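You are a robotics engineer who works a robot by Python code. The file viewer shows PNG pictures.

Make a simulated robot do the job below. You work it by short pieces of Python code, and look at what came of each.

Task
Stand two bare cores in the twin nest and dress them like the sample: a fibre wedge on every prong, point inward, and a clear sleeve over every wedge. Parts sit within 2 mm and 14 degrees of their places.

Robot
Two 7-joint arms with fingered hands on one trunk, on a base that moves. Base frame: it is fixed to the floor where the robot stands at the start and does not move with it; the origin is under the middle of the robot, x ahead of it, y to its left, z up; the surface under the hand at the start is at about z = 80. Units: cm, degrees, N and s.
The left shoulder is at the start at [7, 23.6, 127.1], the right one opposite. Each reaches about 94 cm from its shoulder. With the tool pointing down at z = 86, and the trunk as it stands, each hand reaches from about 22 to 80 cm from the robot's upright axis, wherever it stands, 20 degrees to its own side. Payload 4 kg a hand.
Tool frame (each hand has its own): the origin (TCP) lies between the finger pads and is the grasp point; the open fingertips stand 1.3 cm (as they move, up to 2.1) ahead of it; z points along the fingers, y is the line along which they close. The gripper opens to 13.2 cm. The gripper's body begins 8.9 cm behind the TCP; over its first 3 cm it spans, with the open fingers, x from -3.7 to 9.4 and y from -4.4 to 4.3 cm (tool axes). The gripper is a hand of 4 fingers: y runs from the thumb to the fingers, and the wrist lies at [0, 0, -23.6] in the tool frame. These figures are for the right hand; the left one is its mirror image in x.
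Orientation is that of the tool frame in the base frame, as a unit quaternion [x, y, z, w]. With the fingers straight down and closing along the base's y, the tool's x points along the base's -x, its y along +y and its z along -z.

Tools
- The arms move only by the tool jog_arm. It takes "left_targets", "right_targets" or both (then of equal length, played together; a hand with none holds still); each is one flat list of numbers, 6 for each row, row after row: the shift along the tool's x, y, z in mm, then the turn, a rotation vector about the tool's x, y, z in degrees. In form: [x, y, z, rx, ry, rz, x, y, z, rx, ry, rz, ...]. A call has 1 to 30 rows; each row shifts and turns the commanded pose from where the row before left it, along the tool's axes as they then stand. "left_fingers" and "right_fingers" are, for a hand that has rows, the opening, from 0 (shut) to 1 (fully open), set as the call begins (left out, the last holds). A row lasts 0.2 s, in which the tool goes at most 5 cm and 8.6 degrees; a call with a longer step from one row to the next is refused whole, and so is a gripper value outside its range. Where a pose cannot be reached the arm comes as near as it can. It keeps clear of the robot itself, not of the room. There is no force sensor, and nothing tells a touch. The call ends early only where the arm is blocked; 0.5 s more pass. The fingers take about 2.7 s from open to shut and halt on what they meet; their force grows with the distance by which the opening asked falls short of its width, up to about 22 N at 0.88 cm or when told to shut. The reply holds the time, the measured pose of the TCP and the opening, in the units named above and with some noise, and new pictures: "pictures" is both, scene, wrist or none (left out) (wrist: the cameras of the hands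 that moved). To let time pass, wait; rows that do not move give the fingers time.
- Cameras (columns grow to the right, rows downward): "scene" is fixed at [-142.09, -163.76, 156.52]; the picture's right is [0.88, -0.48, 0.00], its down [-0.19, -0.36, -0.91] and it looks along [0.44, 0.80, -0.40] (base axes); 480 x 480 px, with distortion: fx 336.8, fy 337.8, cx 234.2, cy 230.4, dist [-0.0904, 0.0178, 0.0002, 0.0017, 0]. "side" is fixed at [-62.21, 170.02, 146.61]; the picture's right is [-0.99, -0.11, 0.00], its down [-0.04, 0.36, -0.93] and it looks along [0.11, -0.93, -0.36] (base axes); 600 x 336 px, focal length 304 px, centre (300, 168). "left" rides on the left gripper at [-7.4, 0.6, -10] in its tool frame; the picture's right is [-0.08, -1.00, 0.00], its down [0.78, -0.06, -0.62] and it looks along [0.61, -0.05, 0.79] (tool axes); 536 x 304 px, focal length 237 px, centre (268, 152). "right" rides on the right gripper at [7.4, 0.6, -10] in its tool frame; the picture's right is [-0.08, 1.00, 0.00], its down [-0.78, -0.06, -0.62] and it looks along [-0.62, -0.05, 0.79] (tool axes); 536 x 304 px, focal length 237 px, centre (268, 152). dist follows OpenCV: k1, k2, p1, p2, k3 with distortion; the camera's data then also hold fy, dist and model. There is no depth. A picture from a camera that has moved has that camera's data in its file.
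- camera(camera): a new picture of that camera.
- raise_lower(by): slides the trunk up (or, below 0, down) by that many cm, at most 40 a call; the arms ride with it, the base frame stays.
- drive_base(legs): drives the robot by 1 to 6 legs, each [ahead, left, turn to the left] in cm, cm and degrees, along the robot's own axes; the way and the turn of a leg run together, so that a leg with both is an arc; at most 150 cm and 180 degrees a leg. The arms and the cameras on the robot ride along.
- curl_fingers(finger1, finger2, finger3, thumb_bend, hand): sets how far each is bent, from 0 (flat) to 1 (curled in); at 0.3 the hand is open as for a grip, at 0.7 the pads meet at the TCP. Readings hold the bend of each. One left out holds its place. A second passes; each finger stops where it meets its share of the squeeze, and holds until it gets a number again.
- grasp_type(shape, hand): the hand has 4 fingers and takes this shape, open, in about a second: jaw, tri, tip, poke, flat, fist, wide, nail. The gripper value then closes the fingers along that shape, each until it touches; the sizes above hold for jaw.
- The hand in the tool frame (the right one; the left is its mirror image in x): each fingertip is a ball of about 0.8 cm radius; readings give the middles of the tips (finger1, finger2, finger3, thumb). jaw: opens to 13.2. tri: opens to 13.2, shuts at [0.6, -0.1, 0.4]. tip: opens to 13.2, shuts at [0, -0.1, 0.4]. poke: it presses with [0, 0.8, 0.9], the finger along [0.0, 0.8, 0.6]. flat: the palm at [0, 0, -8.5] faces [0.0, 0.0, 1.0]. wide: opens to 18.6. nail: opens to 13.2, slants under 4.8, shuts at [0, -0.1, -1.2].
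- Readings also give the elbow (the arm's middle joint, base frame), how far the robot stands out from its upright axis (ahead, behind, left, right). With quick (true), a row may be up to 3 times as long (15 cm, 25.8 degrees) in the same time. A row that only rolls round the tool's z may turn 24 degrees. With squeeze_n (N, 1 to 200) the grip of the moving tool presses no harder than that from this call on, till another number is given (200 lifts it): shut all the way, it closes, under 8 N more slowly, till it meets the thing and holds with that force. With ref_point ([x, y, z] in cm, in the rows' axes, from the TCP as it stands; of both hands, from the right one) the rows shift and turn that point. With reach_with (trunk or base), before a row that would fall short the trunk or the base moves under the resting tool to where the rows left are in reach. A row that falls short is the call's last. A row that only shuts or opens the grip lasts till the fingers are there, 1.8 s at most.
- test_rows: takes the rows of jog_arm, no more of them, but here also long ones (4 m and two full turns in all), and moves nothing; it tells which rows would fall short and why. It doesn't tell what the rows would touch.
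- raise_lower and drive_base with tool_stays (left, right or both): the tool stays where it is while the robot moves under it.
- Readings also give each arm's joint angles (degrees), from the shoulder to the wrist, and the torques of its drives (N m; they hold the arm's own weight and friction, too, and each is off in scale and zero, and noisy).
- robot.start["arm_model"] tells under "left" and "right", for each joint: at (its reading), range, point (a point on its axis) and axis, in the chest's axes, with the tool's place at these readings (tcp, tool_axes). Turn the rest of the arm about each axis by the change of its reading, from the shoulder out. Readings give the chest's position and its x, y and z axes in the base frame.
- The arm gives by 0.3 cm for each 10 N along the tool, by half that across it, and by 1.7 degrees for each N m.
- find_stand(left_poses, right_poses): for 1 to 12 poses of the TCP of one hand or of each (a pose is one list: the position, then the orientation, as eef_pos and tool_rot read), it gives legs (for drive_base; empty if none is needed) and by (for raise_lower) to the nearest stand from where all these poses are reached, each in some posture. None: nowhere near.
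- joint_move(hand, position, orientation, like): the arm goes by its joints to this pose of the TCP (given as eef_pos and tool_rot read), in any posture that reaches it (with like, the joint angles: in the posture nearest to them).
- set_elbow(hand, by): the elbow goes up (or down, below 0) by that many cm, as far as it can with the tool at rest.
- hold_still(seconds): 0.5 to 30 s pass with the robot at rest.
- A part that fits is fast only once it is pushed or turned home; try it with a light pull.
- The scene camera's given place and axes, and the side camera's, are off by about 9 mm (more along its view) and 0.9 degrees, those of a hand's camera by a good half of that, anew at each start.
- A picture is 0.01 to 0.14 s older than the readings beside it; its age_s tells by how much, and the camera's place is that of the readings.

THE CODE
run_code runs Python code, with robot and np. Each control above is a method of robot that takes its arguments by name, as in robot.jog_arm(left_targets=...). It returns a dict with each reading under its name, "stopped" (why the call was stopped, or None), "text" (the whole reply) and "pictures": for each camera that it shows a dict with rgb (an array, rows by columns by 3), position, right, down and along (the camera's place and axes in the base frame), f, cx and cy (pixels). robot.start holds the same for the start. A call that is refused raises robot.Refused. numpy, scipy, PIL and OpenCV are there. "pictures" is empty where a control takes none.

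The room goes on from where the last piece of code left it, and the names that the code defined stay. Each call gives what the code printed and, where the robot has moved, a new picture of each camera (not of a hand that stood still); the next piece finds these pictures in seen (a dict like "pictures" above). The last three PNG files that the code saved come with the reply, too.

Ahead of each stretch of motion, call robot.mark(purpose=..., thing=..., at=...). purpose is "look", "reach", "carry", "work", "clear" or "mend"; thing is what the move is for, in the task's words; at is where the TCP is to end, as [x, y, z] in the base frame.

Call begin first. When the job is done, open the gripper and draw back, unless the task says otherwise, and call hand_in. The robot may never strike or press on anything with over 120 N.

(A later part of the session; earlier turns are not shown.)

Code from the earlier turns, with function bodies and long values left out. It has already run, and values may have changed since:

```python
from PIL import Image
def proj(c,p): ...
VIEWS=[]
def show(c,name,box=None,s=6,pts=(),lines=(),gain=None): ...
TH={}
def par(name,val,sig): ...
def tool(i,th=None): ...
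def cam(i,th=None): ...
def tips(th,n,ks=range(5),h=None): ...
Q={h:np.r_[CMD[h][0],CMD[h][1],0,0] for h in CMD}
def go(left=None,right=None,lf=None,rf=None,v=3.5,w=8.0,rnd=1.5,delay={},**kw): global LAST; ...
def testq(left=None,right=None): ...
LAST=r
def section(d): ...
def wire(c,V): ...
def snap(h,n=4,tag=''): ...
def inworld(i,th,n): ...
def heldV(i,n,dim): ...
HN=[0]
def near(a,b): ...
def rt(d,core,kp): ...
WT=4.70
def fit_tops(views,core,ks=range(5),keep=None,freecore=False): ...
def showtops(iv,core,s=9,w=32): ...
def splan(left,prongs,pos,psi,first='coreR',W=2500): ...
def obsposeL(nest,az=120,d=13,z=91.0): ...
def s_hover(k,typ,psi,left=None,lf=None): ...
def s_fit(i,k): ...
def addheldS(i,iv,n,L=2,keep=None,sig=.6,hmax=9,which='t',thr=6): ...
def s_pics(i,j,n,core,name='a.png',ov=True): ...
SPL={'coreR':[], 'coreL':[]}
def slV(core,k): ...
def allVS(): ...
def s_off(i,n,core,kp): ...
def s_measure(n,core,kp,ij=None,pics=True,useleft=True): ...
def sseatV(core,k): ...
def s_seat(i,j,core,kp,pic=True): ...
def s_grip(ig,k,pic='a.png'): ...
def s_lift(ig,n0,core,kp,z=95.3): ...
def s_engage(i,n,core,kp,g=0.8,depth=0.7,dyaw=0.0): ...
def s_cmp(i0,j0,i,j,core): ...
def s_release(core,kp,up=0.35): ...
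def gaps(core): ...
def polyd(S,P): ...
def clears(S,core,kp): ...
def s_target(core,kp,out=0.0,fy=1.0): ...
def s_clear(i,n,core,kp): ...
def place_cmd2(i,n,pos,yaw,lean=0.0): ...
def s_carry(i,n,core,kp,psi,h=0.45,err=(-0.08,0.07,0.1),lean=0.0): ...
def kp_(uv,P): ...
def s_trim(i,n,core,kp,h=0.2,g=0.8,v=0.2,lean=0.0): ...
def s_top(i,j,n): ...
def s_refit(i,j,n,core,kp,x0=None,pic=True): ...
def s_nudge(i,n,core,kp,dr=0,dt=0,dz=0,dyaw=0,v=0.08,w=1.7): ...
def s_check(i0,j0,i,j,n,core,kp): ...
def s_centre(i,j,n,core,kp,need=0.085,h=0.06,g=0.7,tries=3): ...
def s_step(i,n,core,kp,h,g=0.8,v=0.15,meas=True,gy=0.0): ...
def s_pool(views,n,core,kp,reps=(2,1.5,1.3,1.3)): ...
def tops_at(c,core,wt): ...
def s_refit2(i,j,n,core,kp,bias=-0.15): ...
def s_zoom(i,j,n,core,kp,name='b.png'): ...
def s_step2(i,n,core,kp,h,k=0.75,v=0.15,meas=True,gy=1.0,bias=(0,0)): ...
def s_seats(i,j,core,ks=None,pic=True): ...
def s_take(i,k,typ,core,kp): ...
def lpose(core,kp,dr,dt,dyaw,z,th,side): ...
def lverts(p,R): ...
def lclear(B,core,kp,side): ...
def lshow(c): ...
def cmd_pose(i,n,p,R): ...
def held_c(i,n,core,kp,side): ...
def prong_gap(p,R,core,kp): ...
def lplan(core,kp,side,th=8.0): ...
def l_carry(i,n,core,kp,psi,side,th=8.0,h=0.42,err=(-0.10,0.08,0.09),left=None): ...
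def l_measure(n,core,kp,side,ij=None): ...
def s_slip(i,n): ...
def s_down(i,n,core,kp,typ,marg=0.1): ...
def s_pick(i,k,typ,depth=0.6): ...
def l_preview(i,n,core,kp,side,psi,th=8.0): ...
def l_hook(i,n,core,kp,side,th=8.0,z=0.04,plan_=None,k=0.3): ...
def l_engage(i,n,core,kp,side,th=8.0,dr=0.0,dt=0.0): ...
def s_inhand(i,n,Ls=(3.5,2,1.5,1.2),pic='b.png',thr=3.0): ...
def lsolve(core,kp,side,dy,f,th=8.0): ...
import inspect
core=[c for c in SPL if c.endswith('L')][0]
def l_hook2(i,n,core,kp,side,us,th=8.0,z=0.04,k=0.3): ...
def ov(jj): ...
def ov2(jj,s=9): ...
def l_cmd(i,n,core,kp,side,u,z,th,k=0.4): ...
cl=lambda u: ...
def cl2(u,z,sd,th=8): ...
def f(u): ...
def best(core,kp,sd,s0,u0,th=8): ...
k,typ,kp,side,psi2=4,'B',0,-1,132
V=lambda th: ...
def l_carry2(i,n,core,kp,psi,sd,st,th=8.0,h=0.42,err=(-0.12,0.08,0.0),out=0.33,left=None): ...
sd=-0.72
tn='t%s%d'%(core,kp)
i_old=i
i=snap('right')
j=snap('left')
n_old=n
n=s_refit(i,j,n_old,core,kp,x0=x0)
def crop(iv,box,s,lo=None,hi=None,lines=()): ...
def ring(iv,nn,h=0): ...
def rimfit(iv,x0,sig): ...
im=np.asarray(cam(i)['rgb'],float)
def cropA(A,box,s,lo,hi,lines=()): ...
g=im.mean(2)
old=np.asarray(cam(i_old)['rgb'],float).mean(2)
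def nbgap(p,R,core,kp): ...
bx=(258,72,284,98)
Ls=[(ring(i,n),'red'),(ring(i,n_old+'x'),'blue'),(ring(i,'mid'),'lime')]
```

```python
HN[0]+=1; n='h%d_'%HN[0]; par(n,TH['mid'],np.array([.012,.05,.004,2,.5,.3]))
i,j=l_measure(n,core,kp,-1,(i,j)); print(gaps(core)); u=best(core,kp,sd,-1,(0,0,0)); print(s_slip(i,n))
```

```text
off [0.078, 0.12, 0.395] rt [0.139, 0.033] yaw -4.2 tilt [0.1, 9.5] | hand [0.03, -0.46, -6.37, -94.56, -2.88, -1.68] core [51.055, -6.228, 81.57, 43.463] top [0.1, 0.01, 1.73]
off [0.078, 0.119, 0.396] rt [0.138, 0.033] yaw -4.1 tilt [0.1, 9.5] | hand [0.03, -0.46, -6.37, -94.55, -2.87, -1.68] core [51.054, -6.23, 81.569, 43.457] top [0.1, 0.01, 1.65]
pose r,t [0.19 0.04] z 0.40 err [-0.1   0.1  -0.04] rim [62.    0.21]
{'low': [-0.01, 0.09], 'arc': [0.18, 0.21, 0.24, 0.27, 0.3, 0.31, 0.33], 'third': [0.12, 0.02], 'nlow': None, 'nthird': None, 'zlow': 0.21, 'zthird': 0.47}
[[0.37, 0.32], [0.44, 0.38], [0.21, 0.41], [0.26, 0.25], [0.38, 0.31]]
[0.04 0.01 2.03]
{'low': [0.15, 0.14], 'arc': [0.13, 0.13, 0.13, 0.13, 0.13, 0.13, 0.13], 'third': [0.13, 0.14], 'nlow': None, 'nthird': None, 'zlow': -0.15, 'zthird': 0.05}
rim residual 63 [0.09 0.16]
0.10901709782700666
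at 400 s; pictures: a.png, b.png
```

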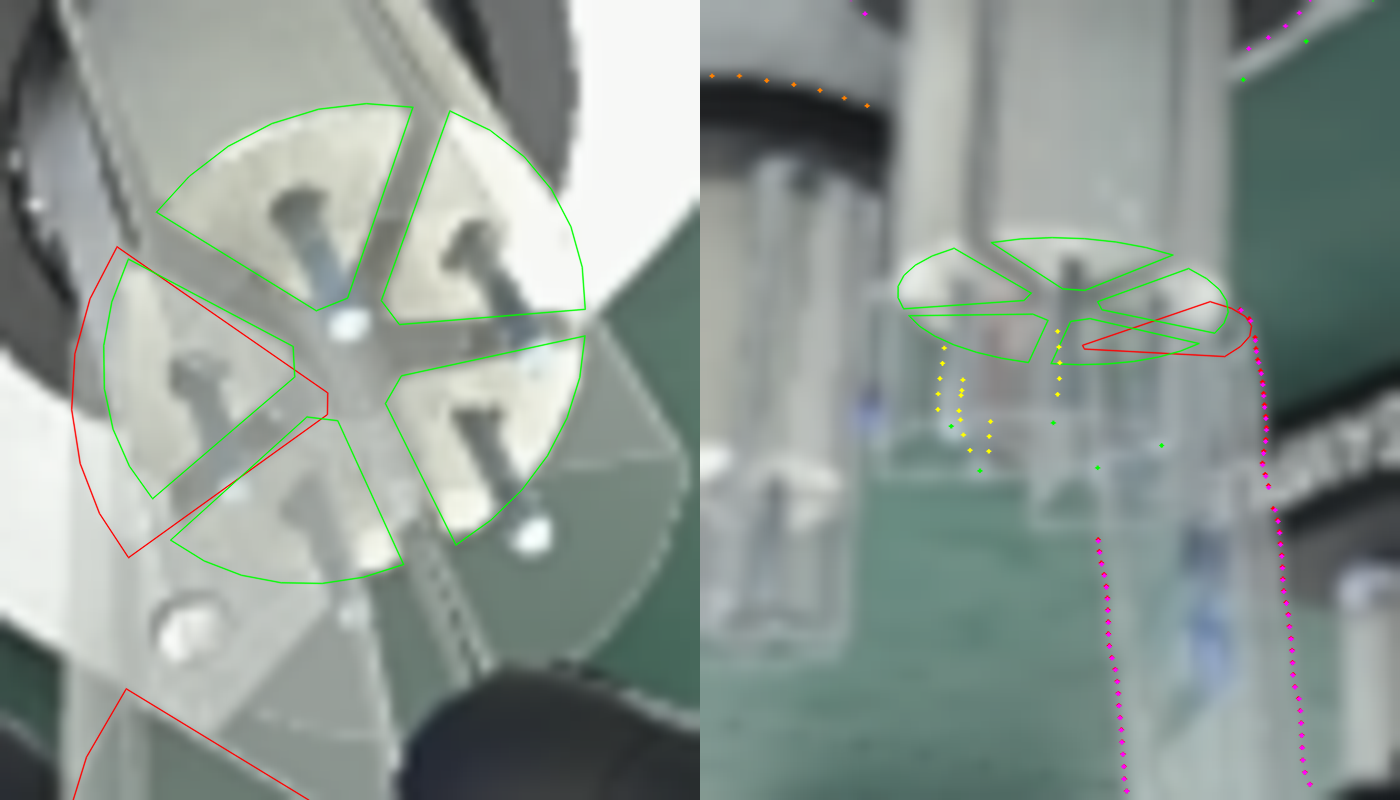

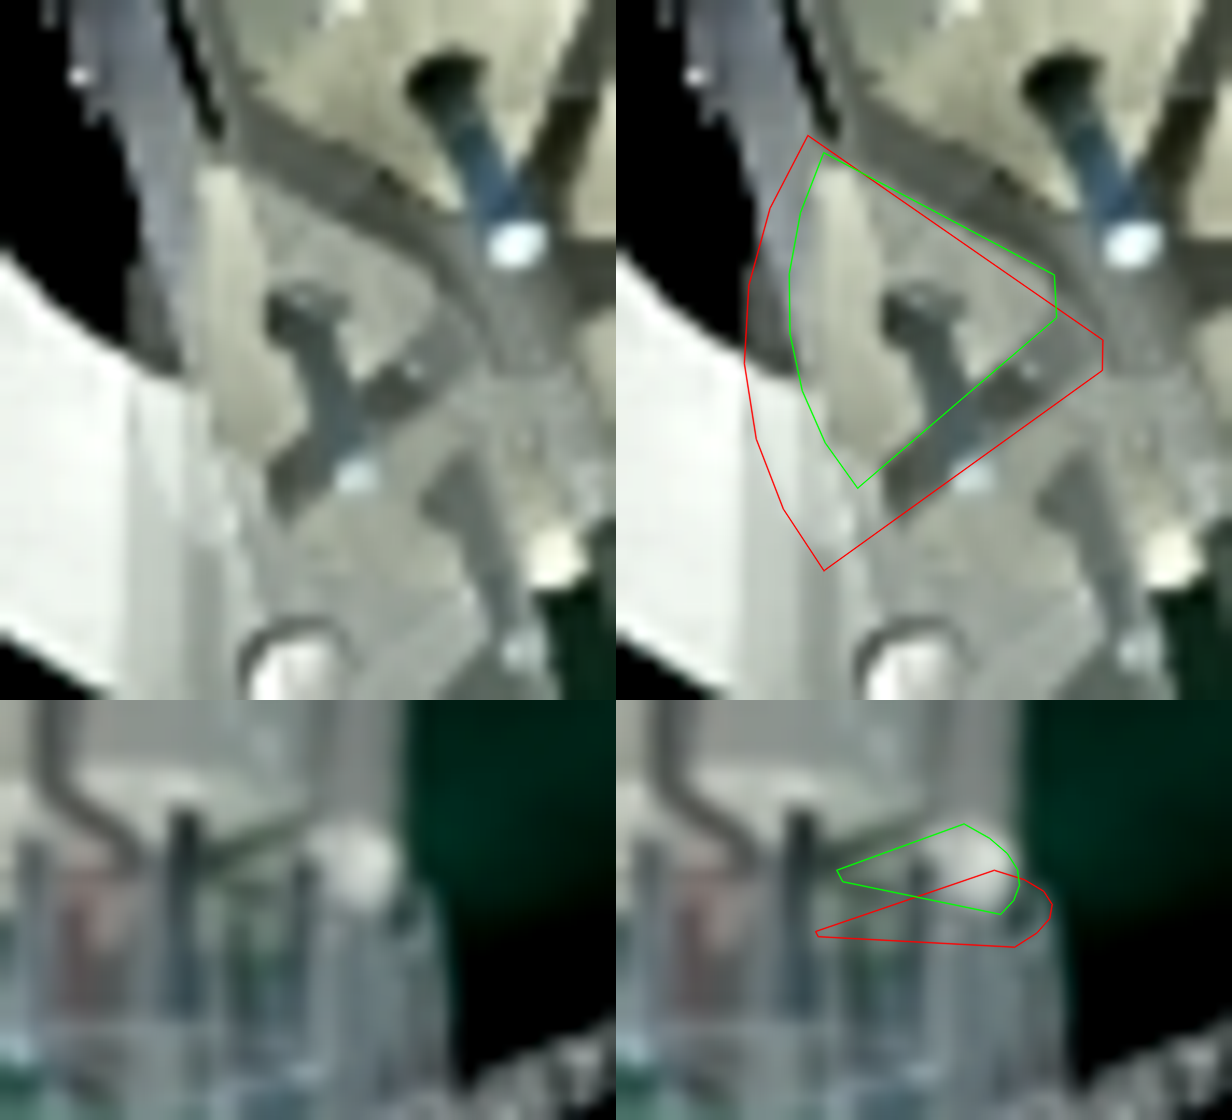

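```python
u=(0.06,0.0,0.3); lshow(lclear(lverts(*lpose(core,kp,*u,0.06,8,sd)),core,kp,-1))
go(right=[(l_cmd(i,n,core,kp,sd,(0.08,-0.015,0.0),0.25,8.5,0.3),0.13),(l_cmd(i,n,core,kp,sd,u,0.07,8,0.3),0.1)],w=2,rnd=1)
i,j=snap('right'),snap('left'); print('slip',s_slip(i,n))
i,j=l_measure(n,core,kp,-1,(i,j)); print(gaps(core))
```

```text
{'low': [0.13, 0.16], 'arc': [0.13, 0.13, 0.14, 0.14, 0.15, 0.15, 0.16], 'third': [0.13, 0.1], 'nlow': None, 'nthird': None, 'zlow': -0.09, 'zthird': 0.1}
right cmd [52.72 -5.38 92.71] 138.7 err [-0.24  0.08  0.06] rot [-0.24 -0.   -0.28] grip 1.39 j7 -53.8 t 401.1
rim residual 62 [0.08 0.17]
slip 0.11157501422065702
off [0.009, -0.041, 0.154] rt [-0.022, -0.036] yaw -1.3 tilt [-1.4, 7.9] | hand [0.03, -0.46, -6.37, -94.53, -2.89, -1.69] core [51.047, -6.231, 81.566, 42.934] top [0.11, 0.03, 2.05]
off [0.009, -0.044, 0.158] rt [-0.023, -0.038] yaw -1.3 tilt [-1.4, 7.9] | hand [0.03, -0.46, -6.37, -94.53, -2.89, -1.69] core [51.043, -6.229, 81.562, 42.599] top [0.11, 0.04, 2.36]
pose r,t [ 0.04 -0.  ] z 0.16 err [-0.13  0.11  0.05] rim [60.    0.34]
{'low': [0.17, 0.2], 'arc': [0.11, 0.11, 0.11, 0.11, 0.11, 0.11, 0.12], 'third': [0.13, 0.1], 'nlow': None, 'nthird': None, 'zlow': 0.02, 'zthird': 0.19}
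[[0.36, 0.34], [0.44, 0.35], [0.21, 0.4], [0.25, 0.26], [0.43, 0.34]]
at 402 s; pictures: scene, side, a.png, b.png
```

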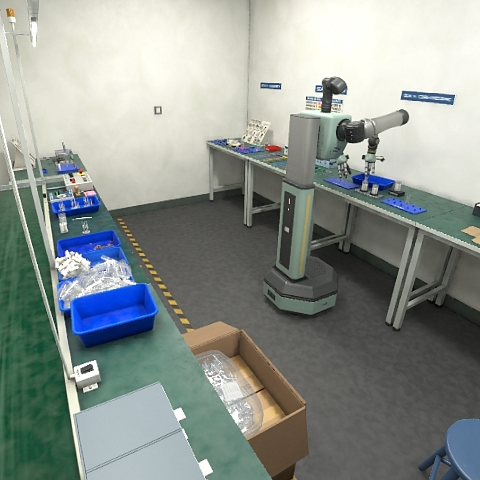

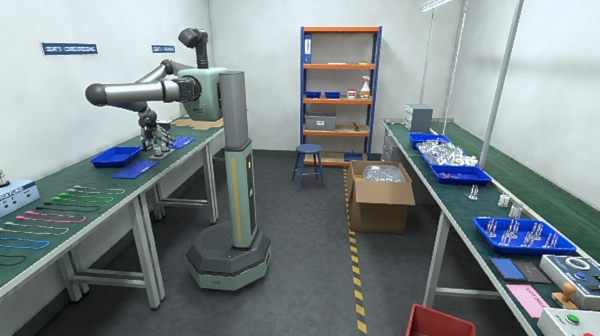

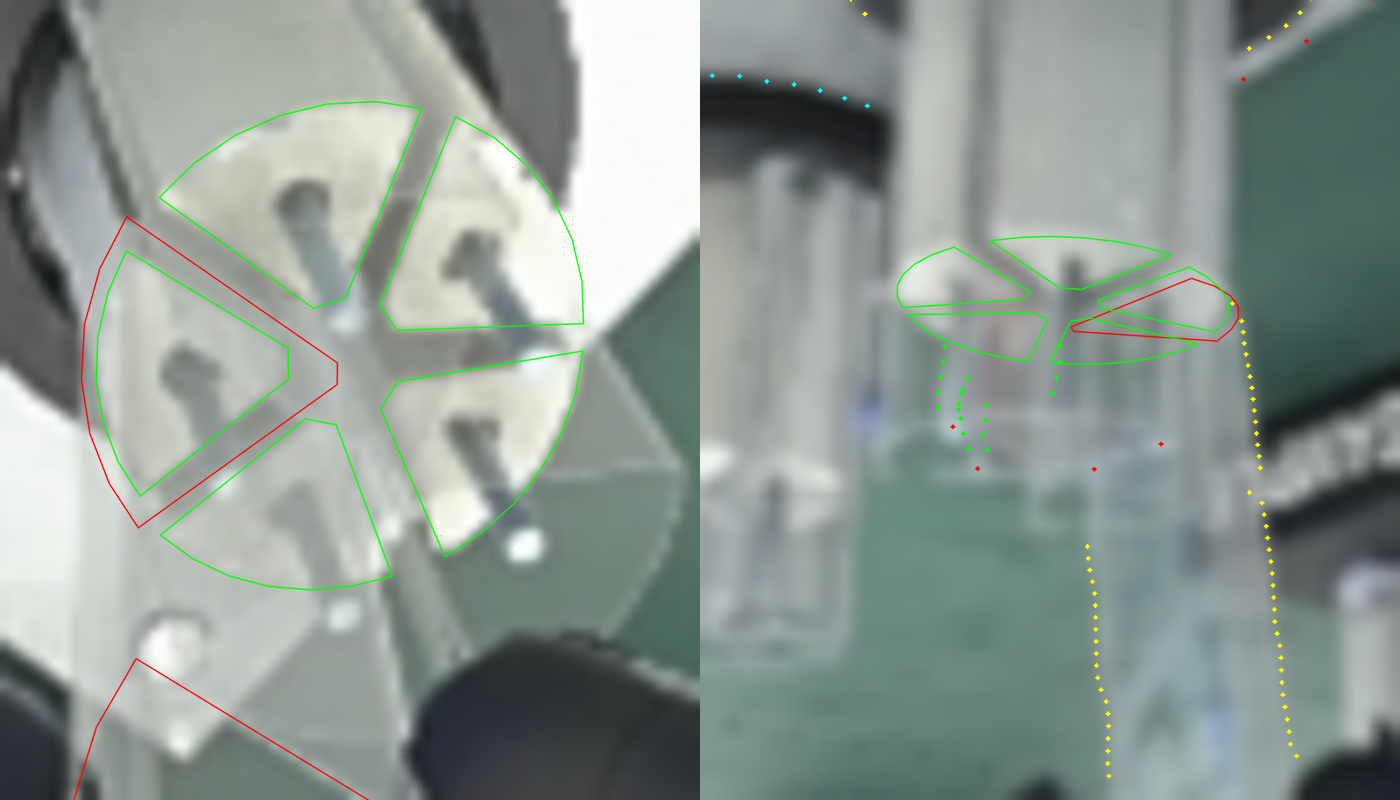

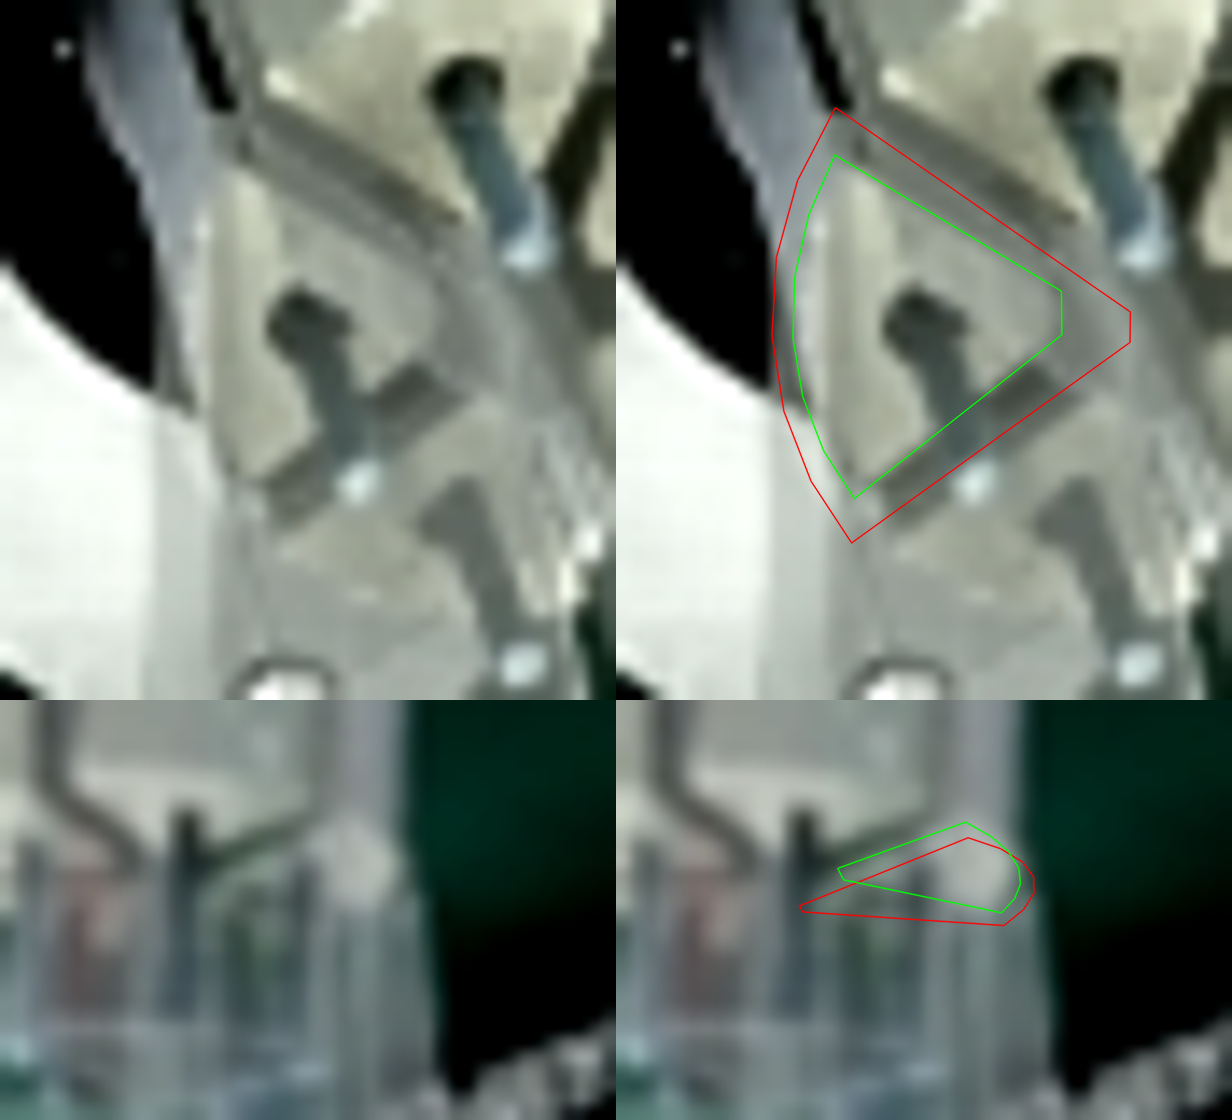

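```python
i,j,sl=l_engage(i,n,core,kp,sd,dr=0.015,dt=0.03); print(sl)
```

```text
right cmd [51.81 -5.55 91.6 ] 137.4 err [-0.27  0.2  -0.15] rot [-0.07  0.02  0.03] grip 1.4 j7 -45.5 t 404.0
rim residual 59 [0.22 0.4 ]
0.25059274161683703
at 405 s; pictures: scene, right, side, c.png
```

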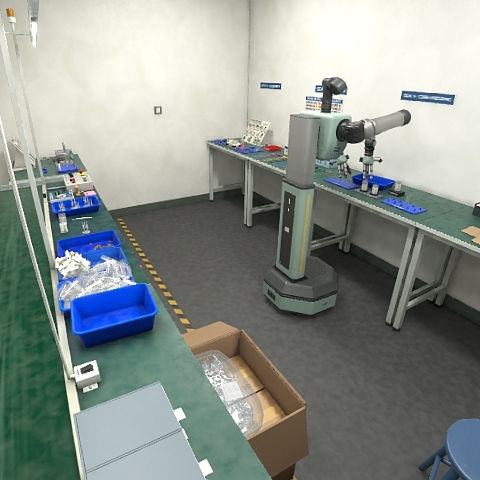

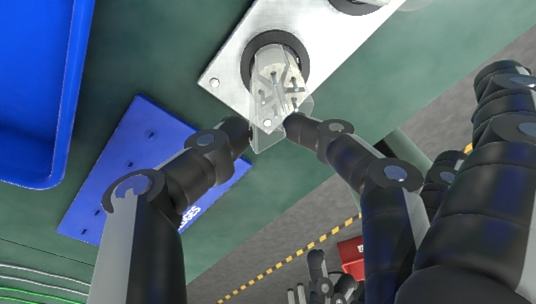

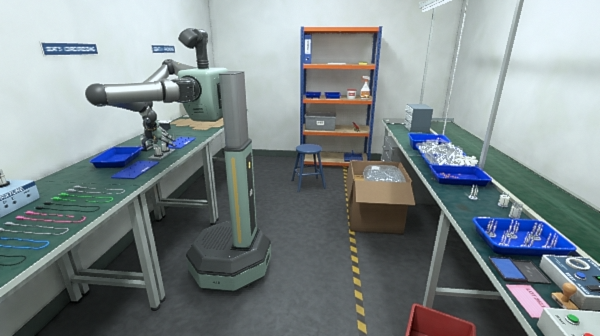

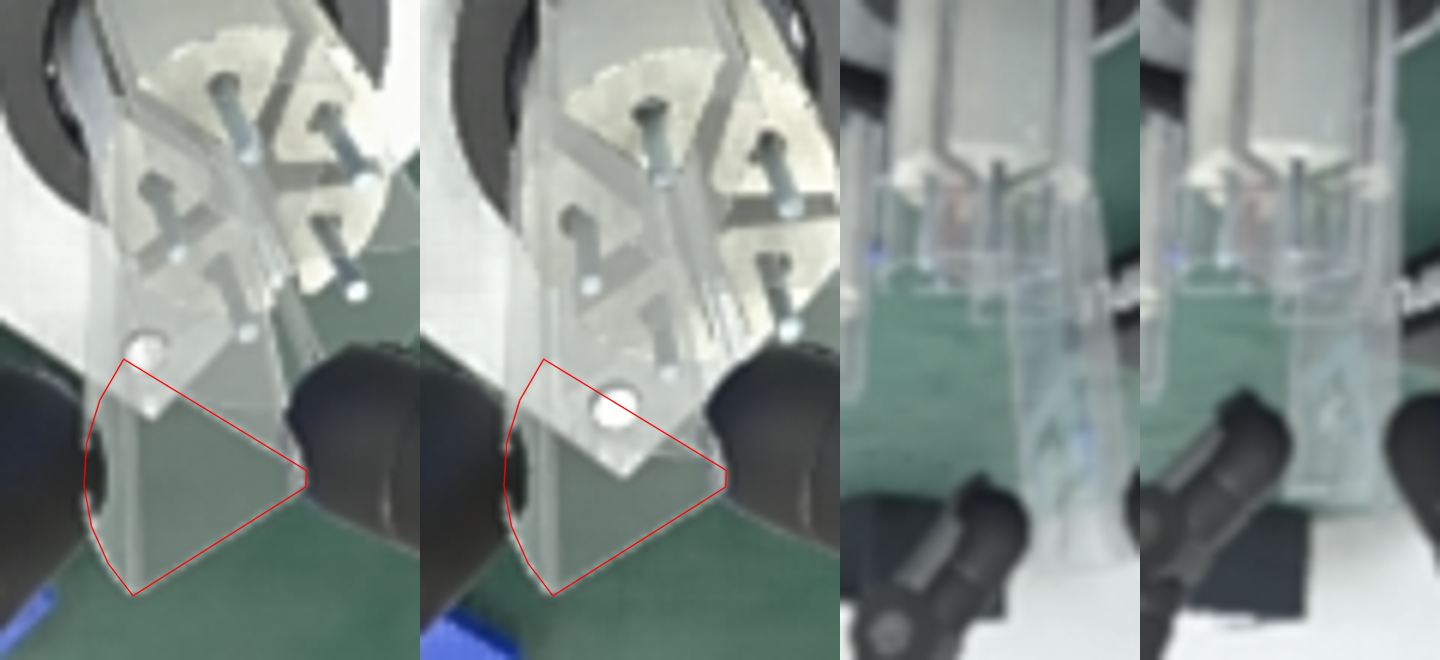

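```python
i2,sl=s_down(i,n,core,kp,typ); print(sl)
i,j=s_release(core,kp); s_seat(i,j,core,kp,pic=False); s_seats(i,j,core); print(gaps(core))
```

```text
bottom above disc 1.7048479050100127
right cmd [51.81 -5.55 89.75] 137.4 err [-0.27  0.26 -0.09] rot [-0.07  0.02  0.03] grip 1.43 j7 -46.1 t 406.4
rim residual 64 [0.5  0.84]
0.6100494723399801
right cmd [51.81 -5.55 90.1 ] 137.4 err [-0.09  0.1  -0.03] rot [-0.07  0.02  0.03] grip 2.64 j7 -46.2 t 410.1
core [51.002, -6.136, 81.566, 44.146] seat [0.04, 0.05, 0.08, 5.46, 0.2, 0.0] +- [0.08, 0.07, 0.01, 0.85, 0.66, 0.6] top z 88.22 (38, 0.5240874021815842) (26, 0.2672223522718491)
[[0.07, 0.04, -1.59], [0.18, -0.05, -1.91], [-0.02, -0.05, 4.17], [0.04, 0.09, -1.82], [0.09, 0.02, 0.03]]
ucoreL1 [-0.01, 0.03, 0.11, -1.08, 0.26, 0.24] top z 88.24 [40.    0.42] [34.    0.33]
ucoreL2 [0.0, -0.04, 0.1, 1.85, -0.06, -0.14] top z 88.24 [3.   0.23] [29.    0.23]
ucoreL4 [-0.01, 0.0, 0.08, -0.73, -0.49, 0.13] top z 88.22 [50.    0.47] [27.    0.22]
ucoreL0 [0.03, -0.01, 0.05, -2.21, 0.44, -0.16] top z 88.18 [46.    0.39] [28.    0.31]
[[0.33, 0.34], [0.44, 0.29], [0.3, 0.44], [0.3, 0.26], [0.34, 0.38]]
at 410 s; pictures: scene, right, side, b.png, c.png
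```

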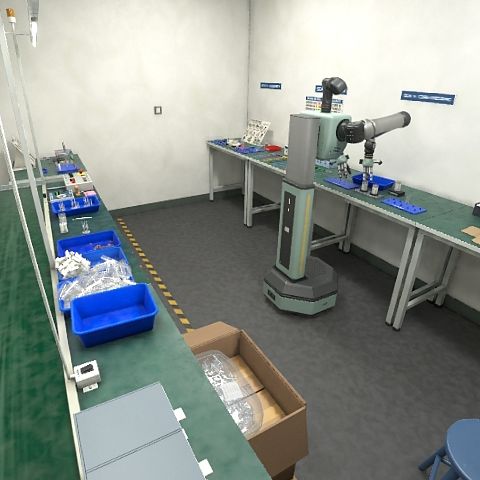

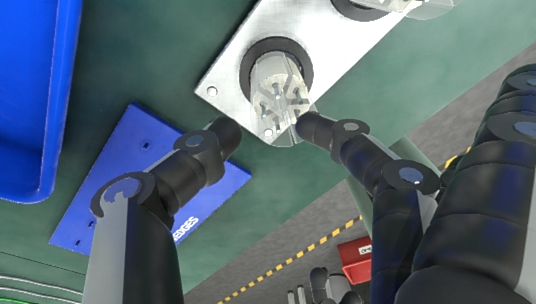

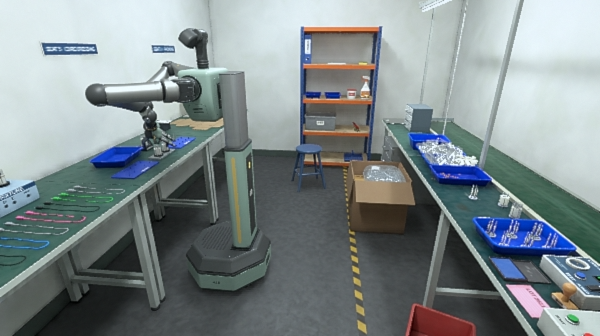

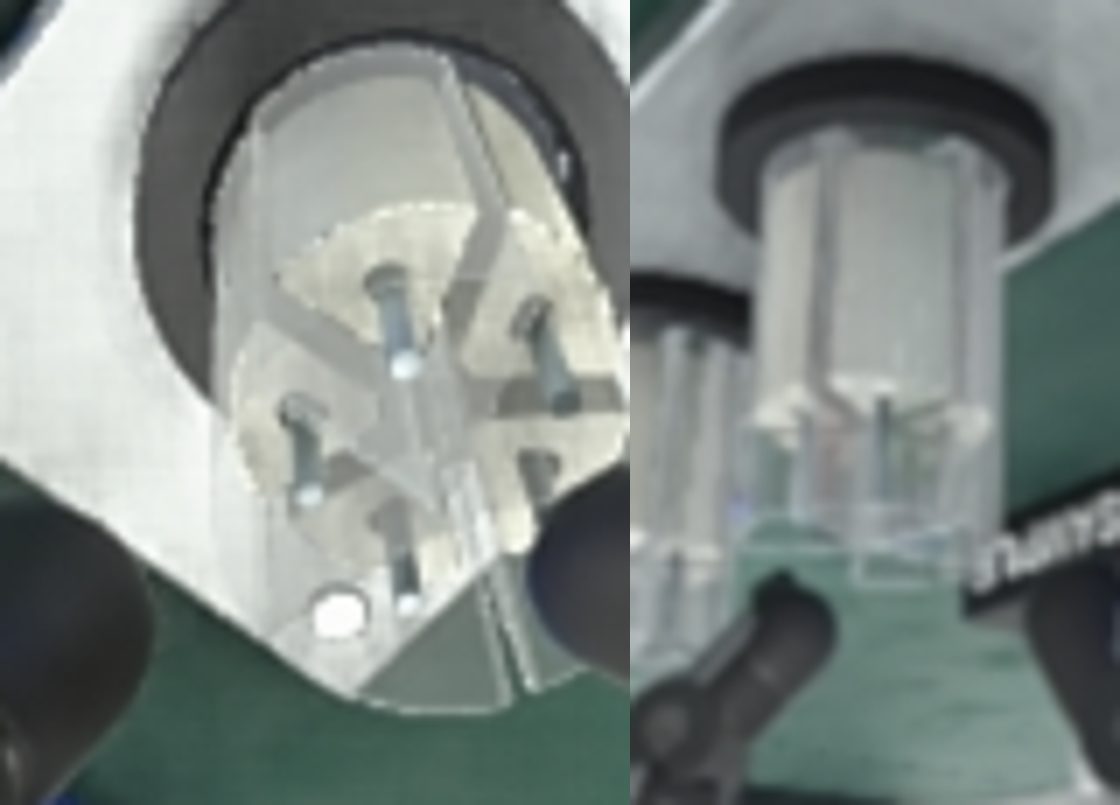

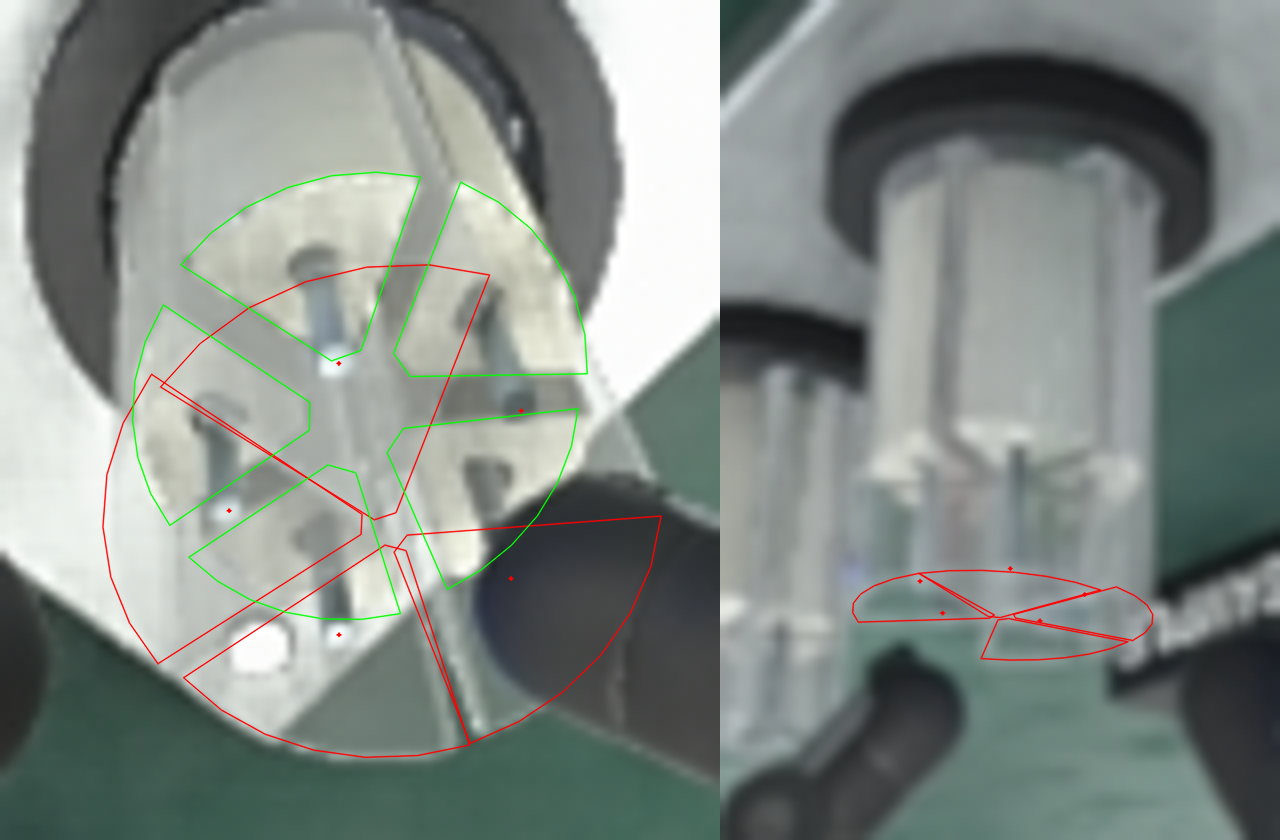

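```python
k,typ,kp,side,psi2=7,'A',3,1,169
i=s_hover(k,typ,176)
```

```text
right cmd [ 56.6  -38.05  89.4 ] 176.5 err [-0.26  0.22 -0.08] rot [-0.11  0.45 -0.14] grip 2.64 j7 -131.2 t 413.9
s 7 [ 56.48 -38.12 268.68] (53, 0.3089043992612783) (107, 0.5390257204709927)
320 right cmd [-0.13  0.2   0.02] read [ 0.12 -0.02  0.1 ] campl [ 0.14 -0.04  0.09] rot [-0.07  0.39 -0.06]
at 414 s; pictures: scene, right, side, a.png
```

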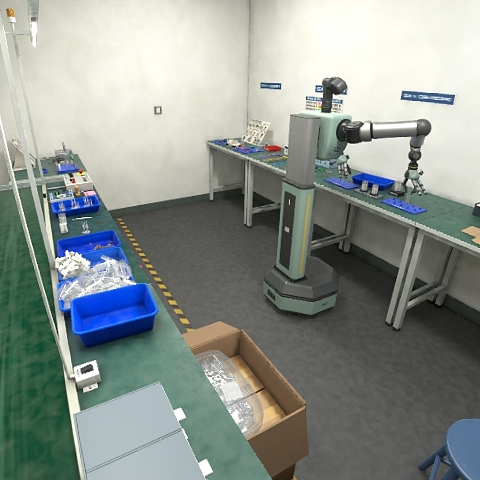

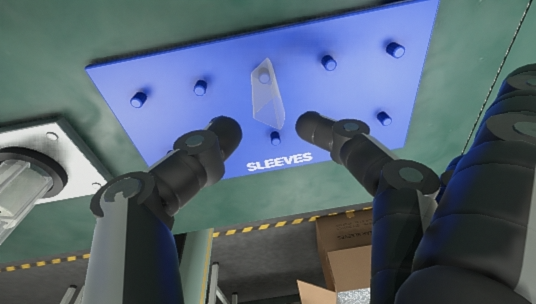

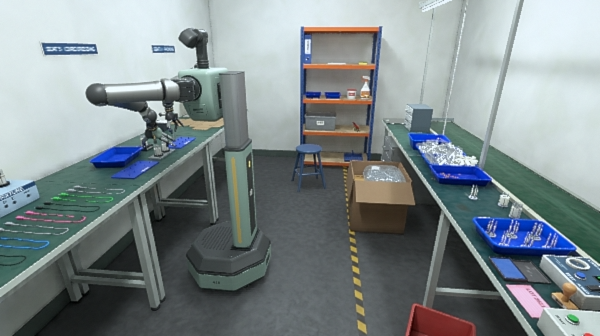

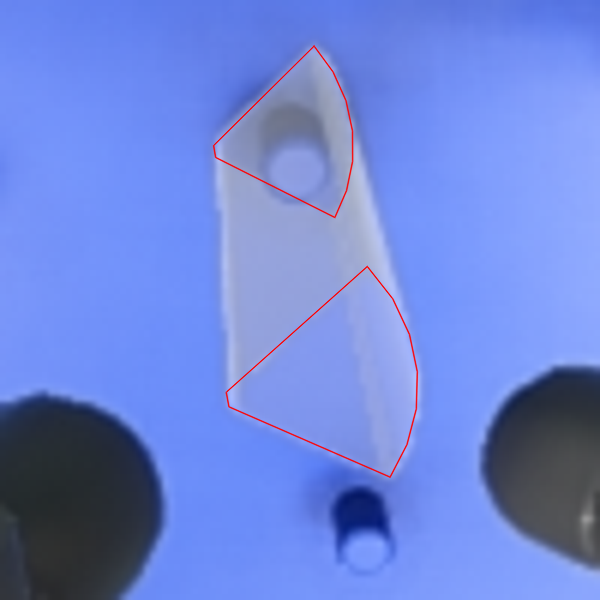

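```python
i,n=s_take(i,k,typ,core,kp); print(n,np.round(TH[n],2))
sd=0.72; tn='t%s%d'%(core,kp); print(TH[tn])
for u in ((0.12,0.05,-0.5),(0.02,0.04,-1)):
    p,R=lpose(core,kp,*u,0.3,8,sd); print(u,nbgap(p,R,core,kp),'prong %.2f'%prong_gap(p,R,core,kp)); lshow(lclear(lverts(p,R),core,kp,1))
q=cmd_pose(i,n,p,R); q[3]=near(q[3],psi2); q0=q.copy(); q0[2]+=2.7; print(q,testq(right=[q0,q]))
```

```text
right cmd [ 56.57 -38.15  87.17] 178.7 err [-0.17  0.22  0.06] rot [0.14 0.24 0.11] grip 2.64 j7 -134.7 t 414.9
right cmd [ 56.57 -38.15  87.17] 178.7 err [-0.19  0.21  0.05] rot [0.14 0.24 0.11] grip 1.42 j7 -134.7 t 416.0
[0.0, 1.61, 0.55] [0.05, -1.74, 0.42] None
321 right cmd [-0.06  0.24  0.11] read [0.13 0.03 0.06] campl [0.13 0.06 0.06] rot [0.14 0.19 0.  ]
expected [0.05, -0.227, -6.562, 89.945, -3.79, -0.202]
in hand h45_ [0.039, -0.095, -6.508, 90.741, -2.072, 0.309] +- [0.017, 0.009, 0.032, 0.47, 0.1, 0.171] (59, 0.37676937202302613) (122, 0.45862122964238317)
right cmd [ 56.57 -38.15  95.3 ] 178.7 err [-0.11  0.32 -0.12] rot [0.14 0.24 0.11] grip 1.48 j7 -134.2 t 417.7
in hand h46_ [0.06, -0.121, -6.512, 91.093, -2.216, 0.283] +- [0.016, 0.009, 0.03, 0.477, 0.101, 0.171] (53, 0.4106236035604853) (126, 0.34736257040755236)
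in hand h46_ [0.064, -0.121, -6.525, 91.097, -2.22, 0.34] +- [0.013, 0.009, 0.004, 0.481, 0.101, 0.133] (53, 0.42323948898825914) (126, 0.34200925585155684)
h46_ [ 0.06 -0.12 -6.53 91.1  -2.22  0.34]
[ 0.04  0.09 -1.82]
(0.12, 0.05, -0.5) {-1: [0.21, 0.14, 0.44, 0.37], 1: [0.05, 0.04, 0.04, 0.03]} prong 0.17
{'low': [0.02, 0.05], 'arc': [0.21, 0.23, 0.25, 0.26, 0.27, 0.28, 0.29], 'third': [0.1, 0.07], 'nlow': None, 'nthird': None, 'zlow': 0.15, 'zthird': 0.34}
(0.02, 0.04, -1) {-1: [0.15, 0.07, 0.38, 0.29], 1: [-0.01, -0.0, -0.02, -0.01]} prong 0.23
{'low': [0.07, 0.09], 'arc': [0.12, 0.13, 0.15, 0.16, 0.17, 0.19, 0.2], 'third': [0.16, 0.15], 'nlow': None, 'nthird': None, 'zlow': 0.15, 'zthird': 0.35}
[ 51.47  -8.27  93.12 168.15   4.02  -5.01] every row is in reach
at 418 s; pictures: scene, right, side, b.png
```

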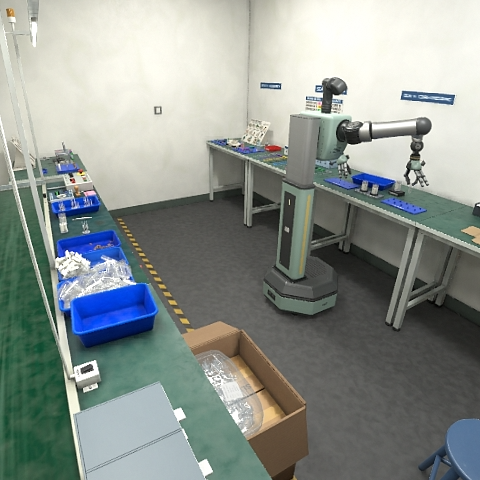

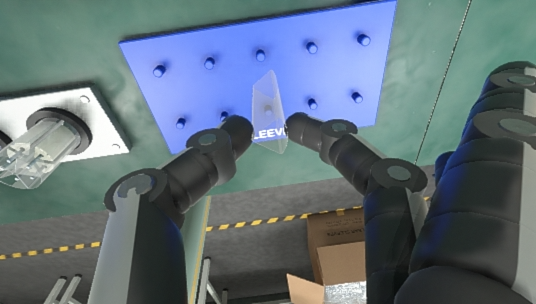

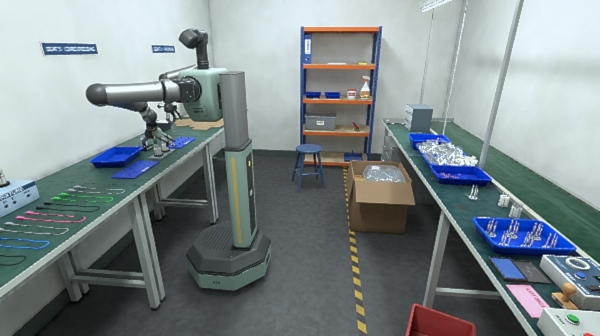

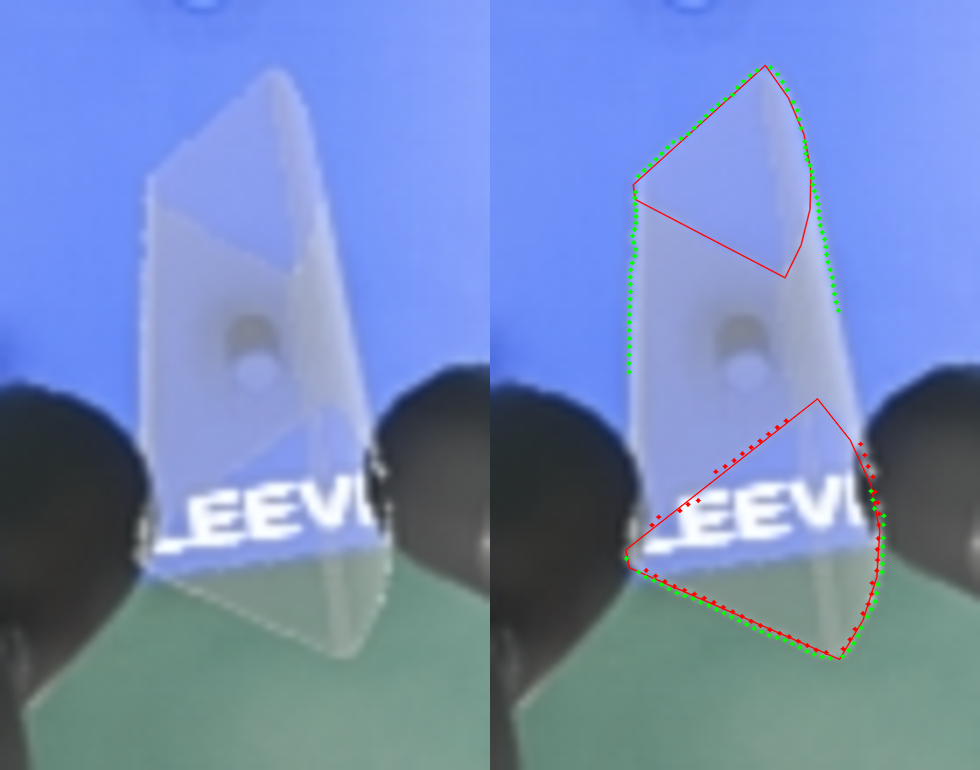

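```python
def l_carry2(i,n,core,kp,psi,sd,st,th=8.0,h=0.42,err=(-0.12,0.08,0.0),out=0.33,left=None,z1=89.05):
    c=VIEWS[i]; e=np.r_[tool(i)[0]-c['q'][:3]-np.array(err),0,0,0]; zt=TH[core][2]+WT
    def cmd(dr,dt,dy,z,th): q=cmd_pose(i,n,*lpose(core,kp,dr,dt,dy,z,th,sd))+e; q[3]=near(q[3],psi); return q
    q1=cmd(out,0,0,z1-zt,th*.8); d=q1[:2]-Q['right'][:2]; q1[:2]-=0.3*d/np.linalg.norm(d)
    q2=cmd(out,0,0,88.6-zt,th); q3=cmd(out,0,0,87.8-zt,th); q4=cmd(*st,h+.35,th); q=cmd(*st,h,th)
    go(right=[q1,(q2,0.5),(q3,0.5),(q4,0.5),(q,0.35)],v=3.0,rnd=1.5,left=left)
    return snap('right'),snap('left')
sd=0.6
robot.mark(purpose='carry',thing='clear sleeve',at=[50.9,-7.3,89.9])
ij=l_carry2(i,n,core,kp,psi2,sd,(0.14,0.02,-0.5),err=(-0.13,0.13,0.03),z1=89.3,out=0.31); print('slip',s_slip(ij[0],n))
i,j=l_measure(n,core,kp,1,ij); print(gaps(core)); u=best(core,kp,sd,1,(0,0,0))
```

```text
right cmd [51.37 -8.29 93.13] 168.6 err [-0.09  0.13 -0.12] rot [-0.11  0.11  0.11] grip 1.43 j7 -84.1 t 422.3
rim residual 59 [0.99 1.56]
slip 1.2206679957756759
off [-0.224, -0.124, 0.372] rt [0.151, -0.207] yaw -6.8 tilt [7.4, 2.6] | hand [0.07, -0.12, -6.52, 91.05, -2.3, 0.3] core [51.012, -6.166, 81.561, 46.992] top [0.01, 0.17, 3.5]
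off [-0.232, -0.118, 0.372] rt [0.138, -0.22] yaw -8.1 tilt [7.4, 2.7] | hand [0.07, -0.12, -6.53, 91.05, -2.3, 0.3] core [51.021, -6.175, 81.56, 48.875] top [0.01, 0.14, 2.87]
pose r,t [ 0.1  -0.08] z 0.37 err [-0.12  0.15 -0.02] rim [42.   0.8]
{'low': [-0.04, -0.24], 'arc': [0.26, 0.23, 0.25, 0.27, 0.28, 0.29, 0.3], 'third': [0.14, 0.34], 'nlow': None, 'nthird': None, 'zlow': 0.24, 'zthird': 0.4}
[[0.47, 0.4], [0.35, 0.37], [0.36, 0.37], [0.32, 0.38], [0.25, 0.21]]
[-0.04  0.14  2.57]
{'low': [0.15, 0.14], 'arc': [0.13, 0.13, 0.13, 0.13, 0.13, 0.13, 0.13], 'third': [0.13, 0.14], 'nlow': None, 'nthird': None, 'zlow': -0.13, 'zthird': 0.02}
at 425 s; pictures: scene, right, side, a.png, b.png
```

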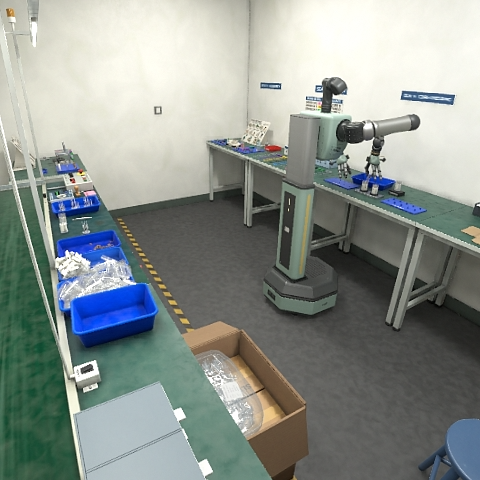

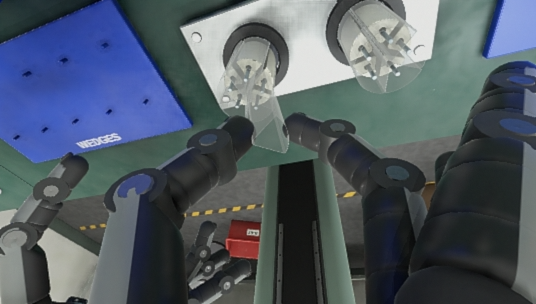

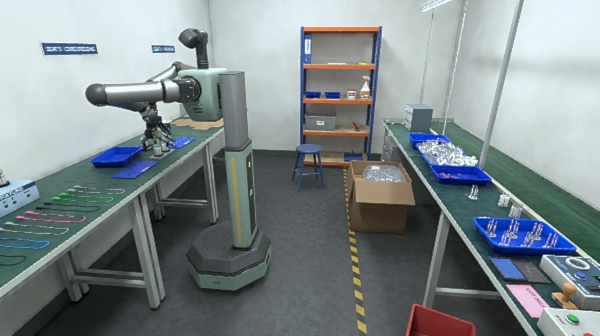

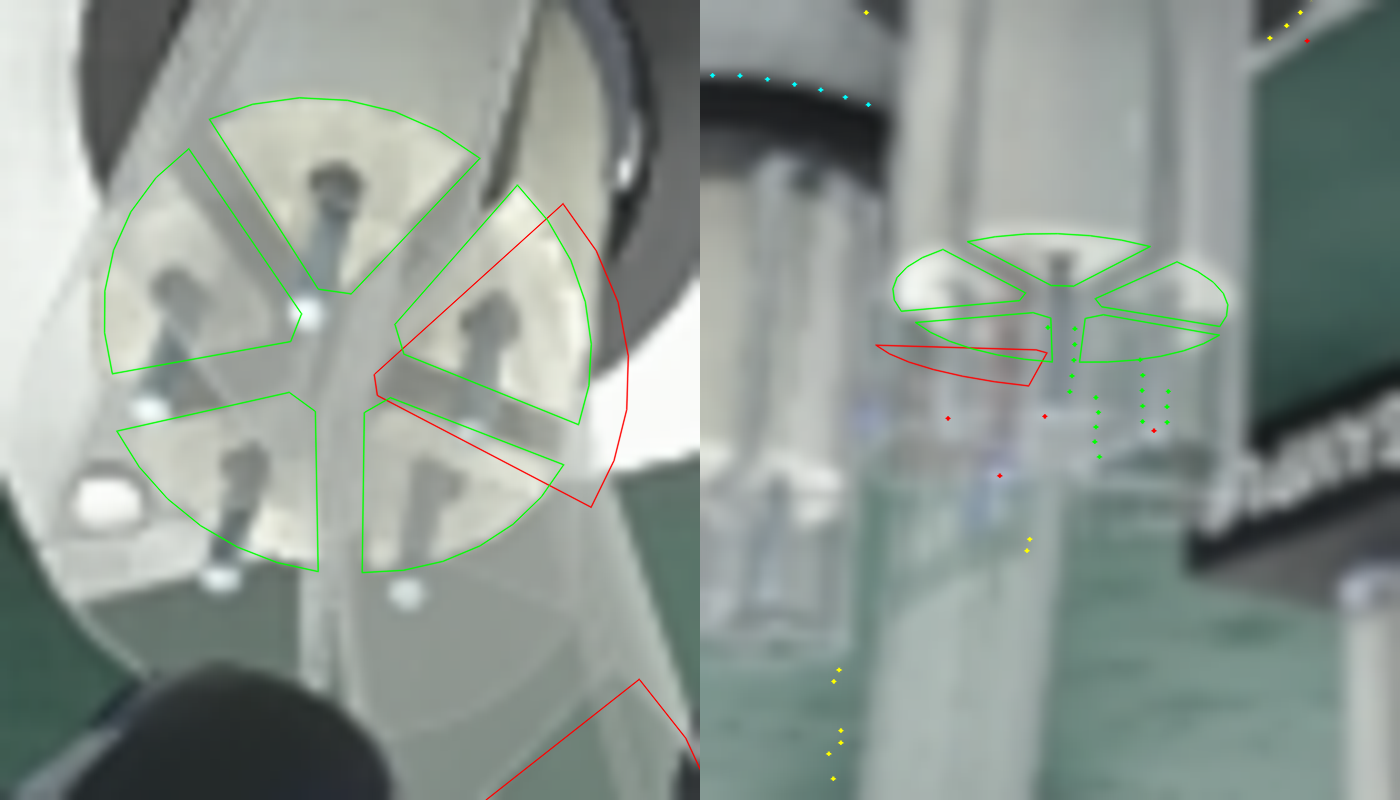

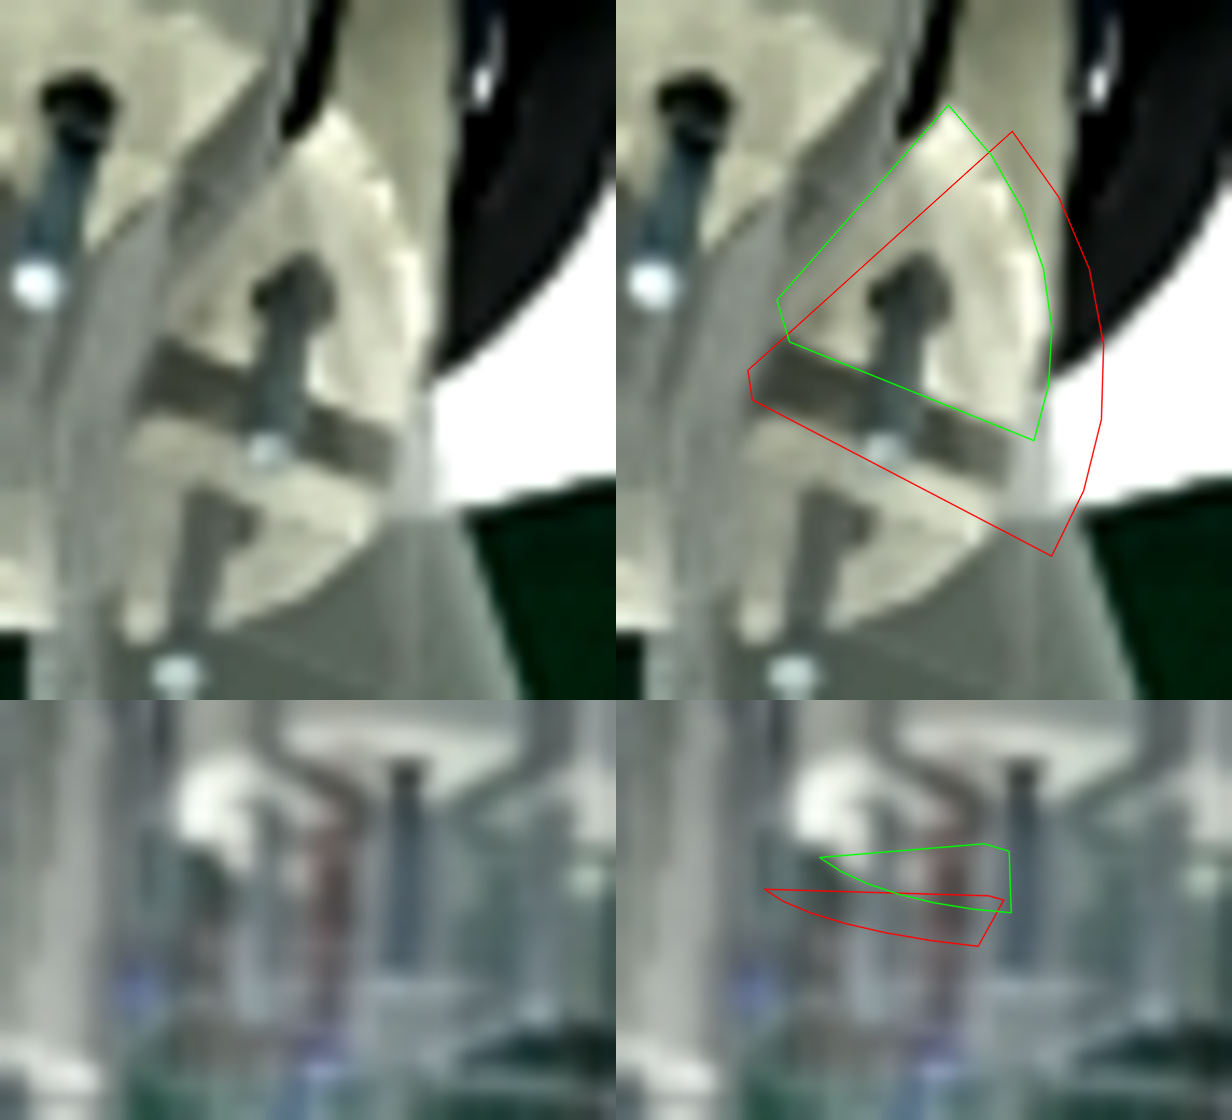

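```python
i_old,j_old=i,j
i,j=snap('right'),snap('left'); print(LAST['right_fingertips'])
box=(215,45,305,165)
Image.fromarray(np.hstack([show(cam(v),None,box,6,lines=([wire(cam(v),heldV(v,n,'sdim')(TH))[:2]] if L else None) or []) for v,L in ((i_old,0),(i,0),(i,1))])).save('a.png')
m=proj(cam(j),tips(TH,core,h=WT).mean(0))[0].astype(int); bx=(m[0]-40,m[1]-55,m[0]+35,m[1]+90)
Image.fromarray(np.hstack([show(cam(v),None,bx,7,lines=([wire(cam(v),heldV(i,n,'sdim')(TH))[:2]] if L else None) or []) for v,L in ((j_old,0),(j,0),(j,1))])).save('b.png')
```

```text
[[2.32, 9.82, -0.83], [0.03, 1.49, 0.5], [-2.32, 9.44, -0.77], [0.04, -1.57, 0.29]]
at 431 s; pictures: a.png, b.png
```

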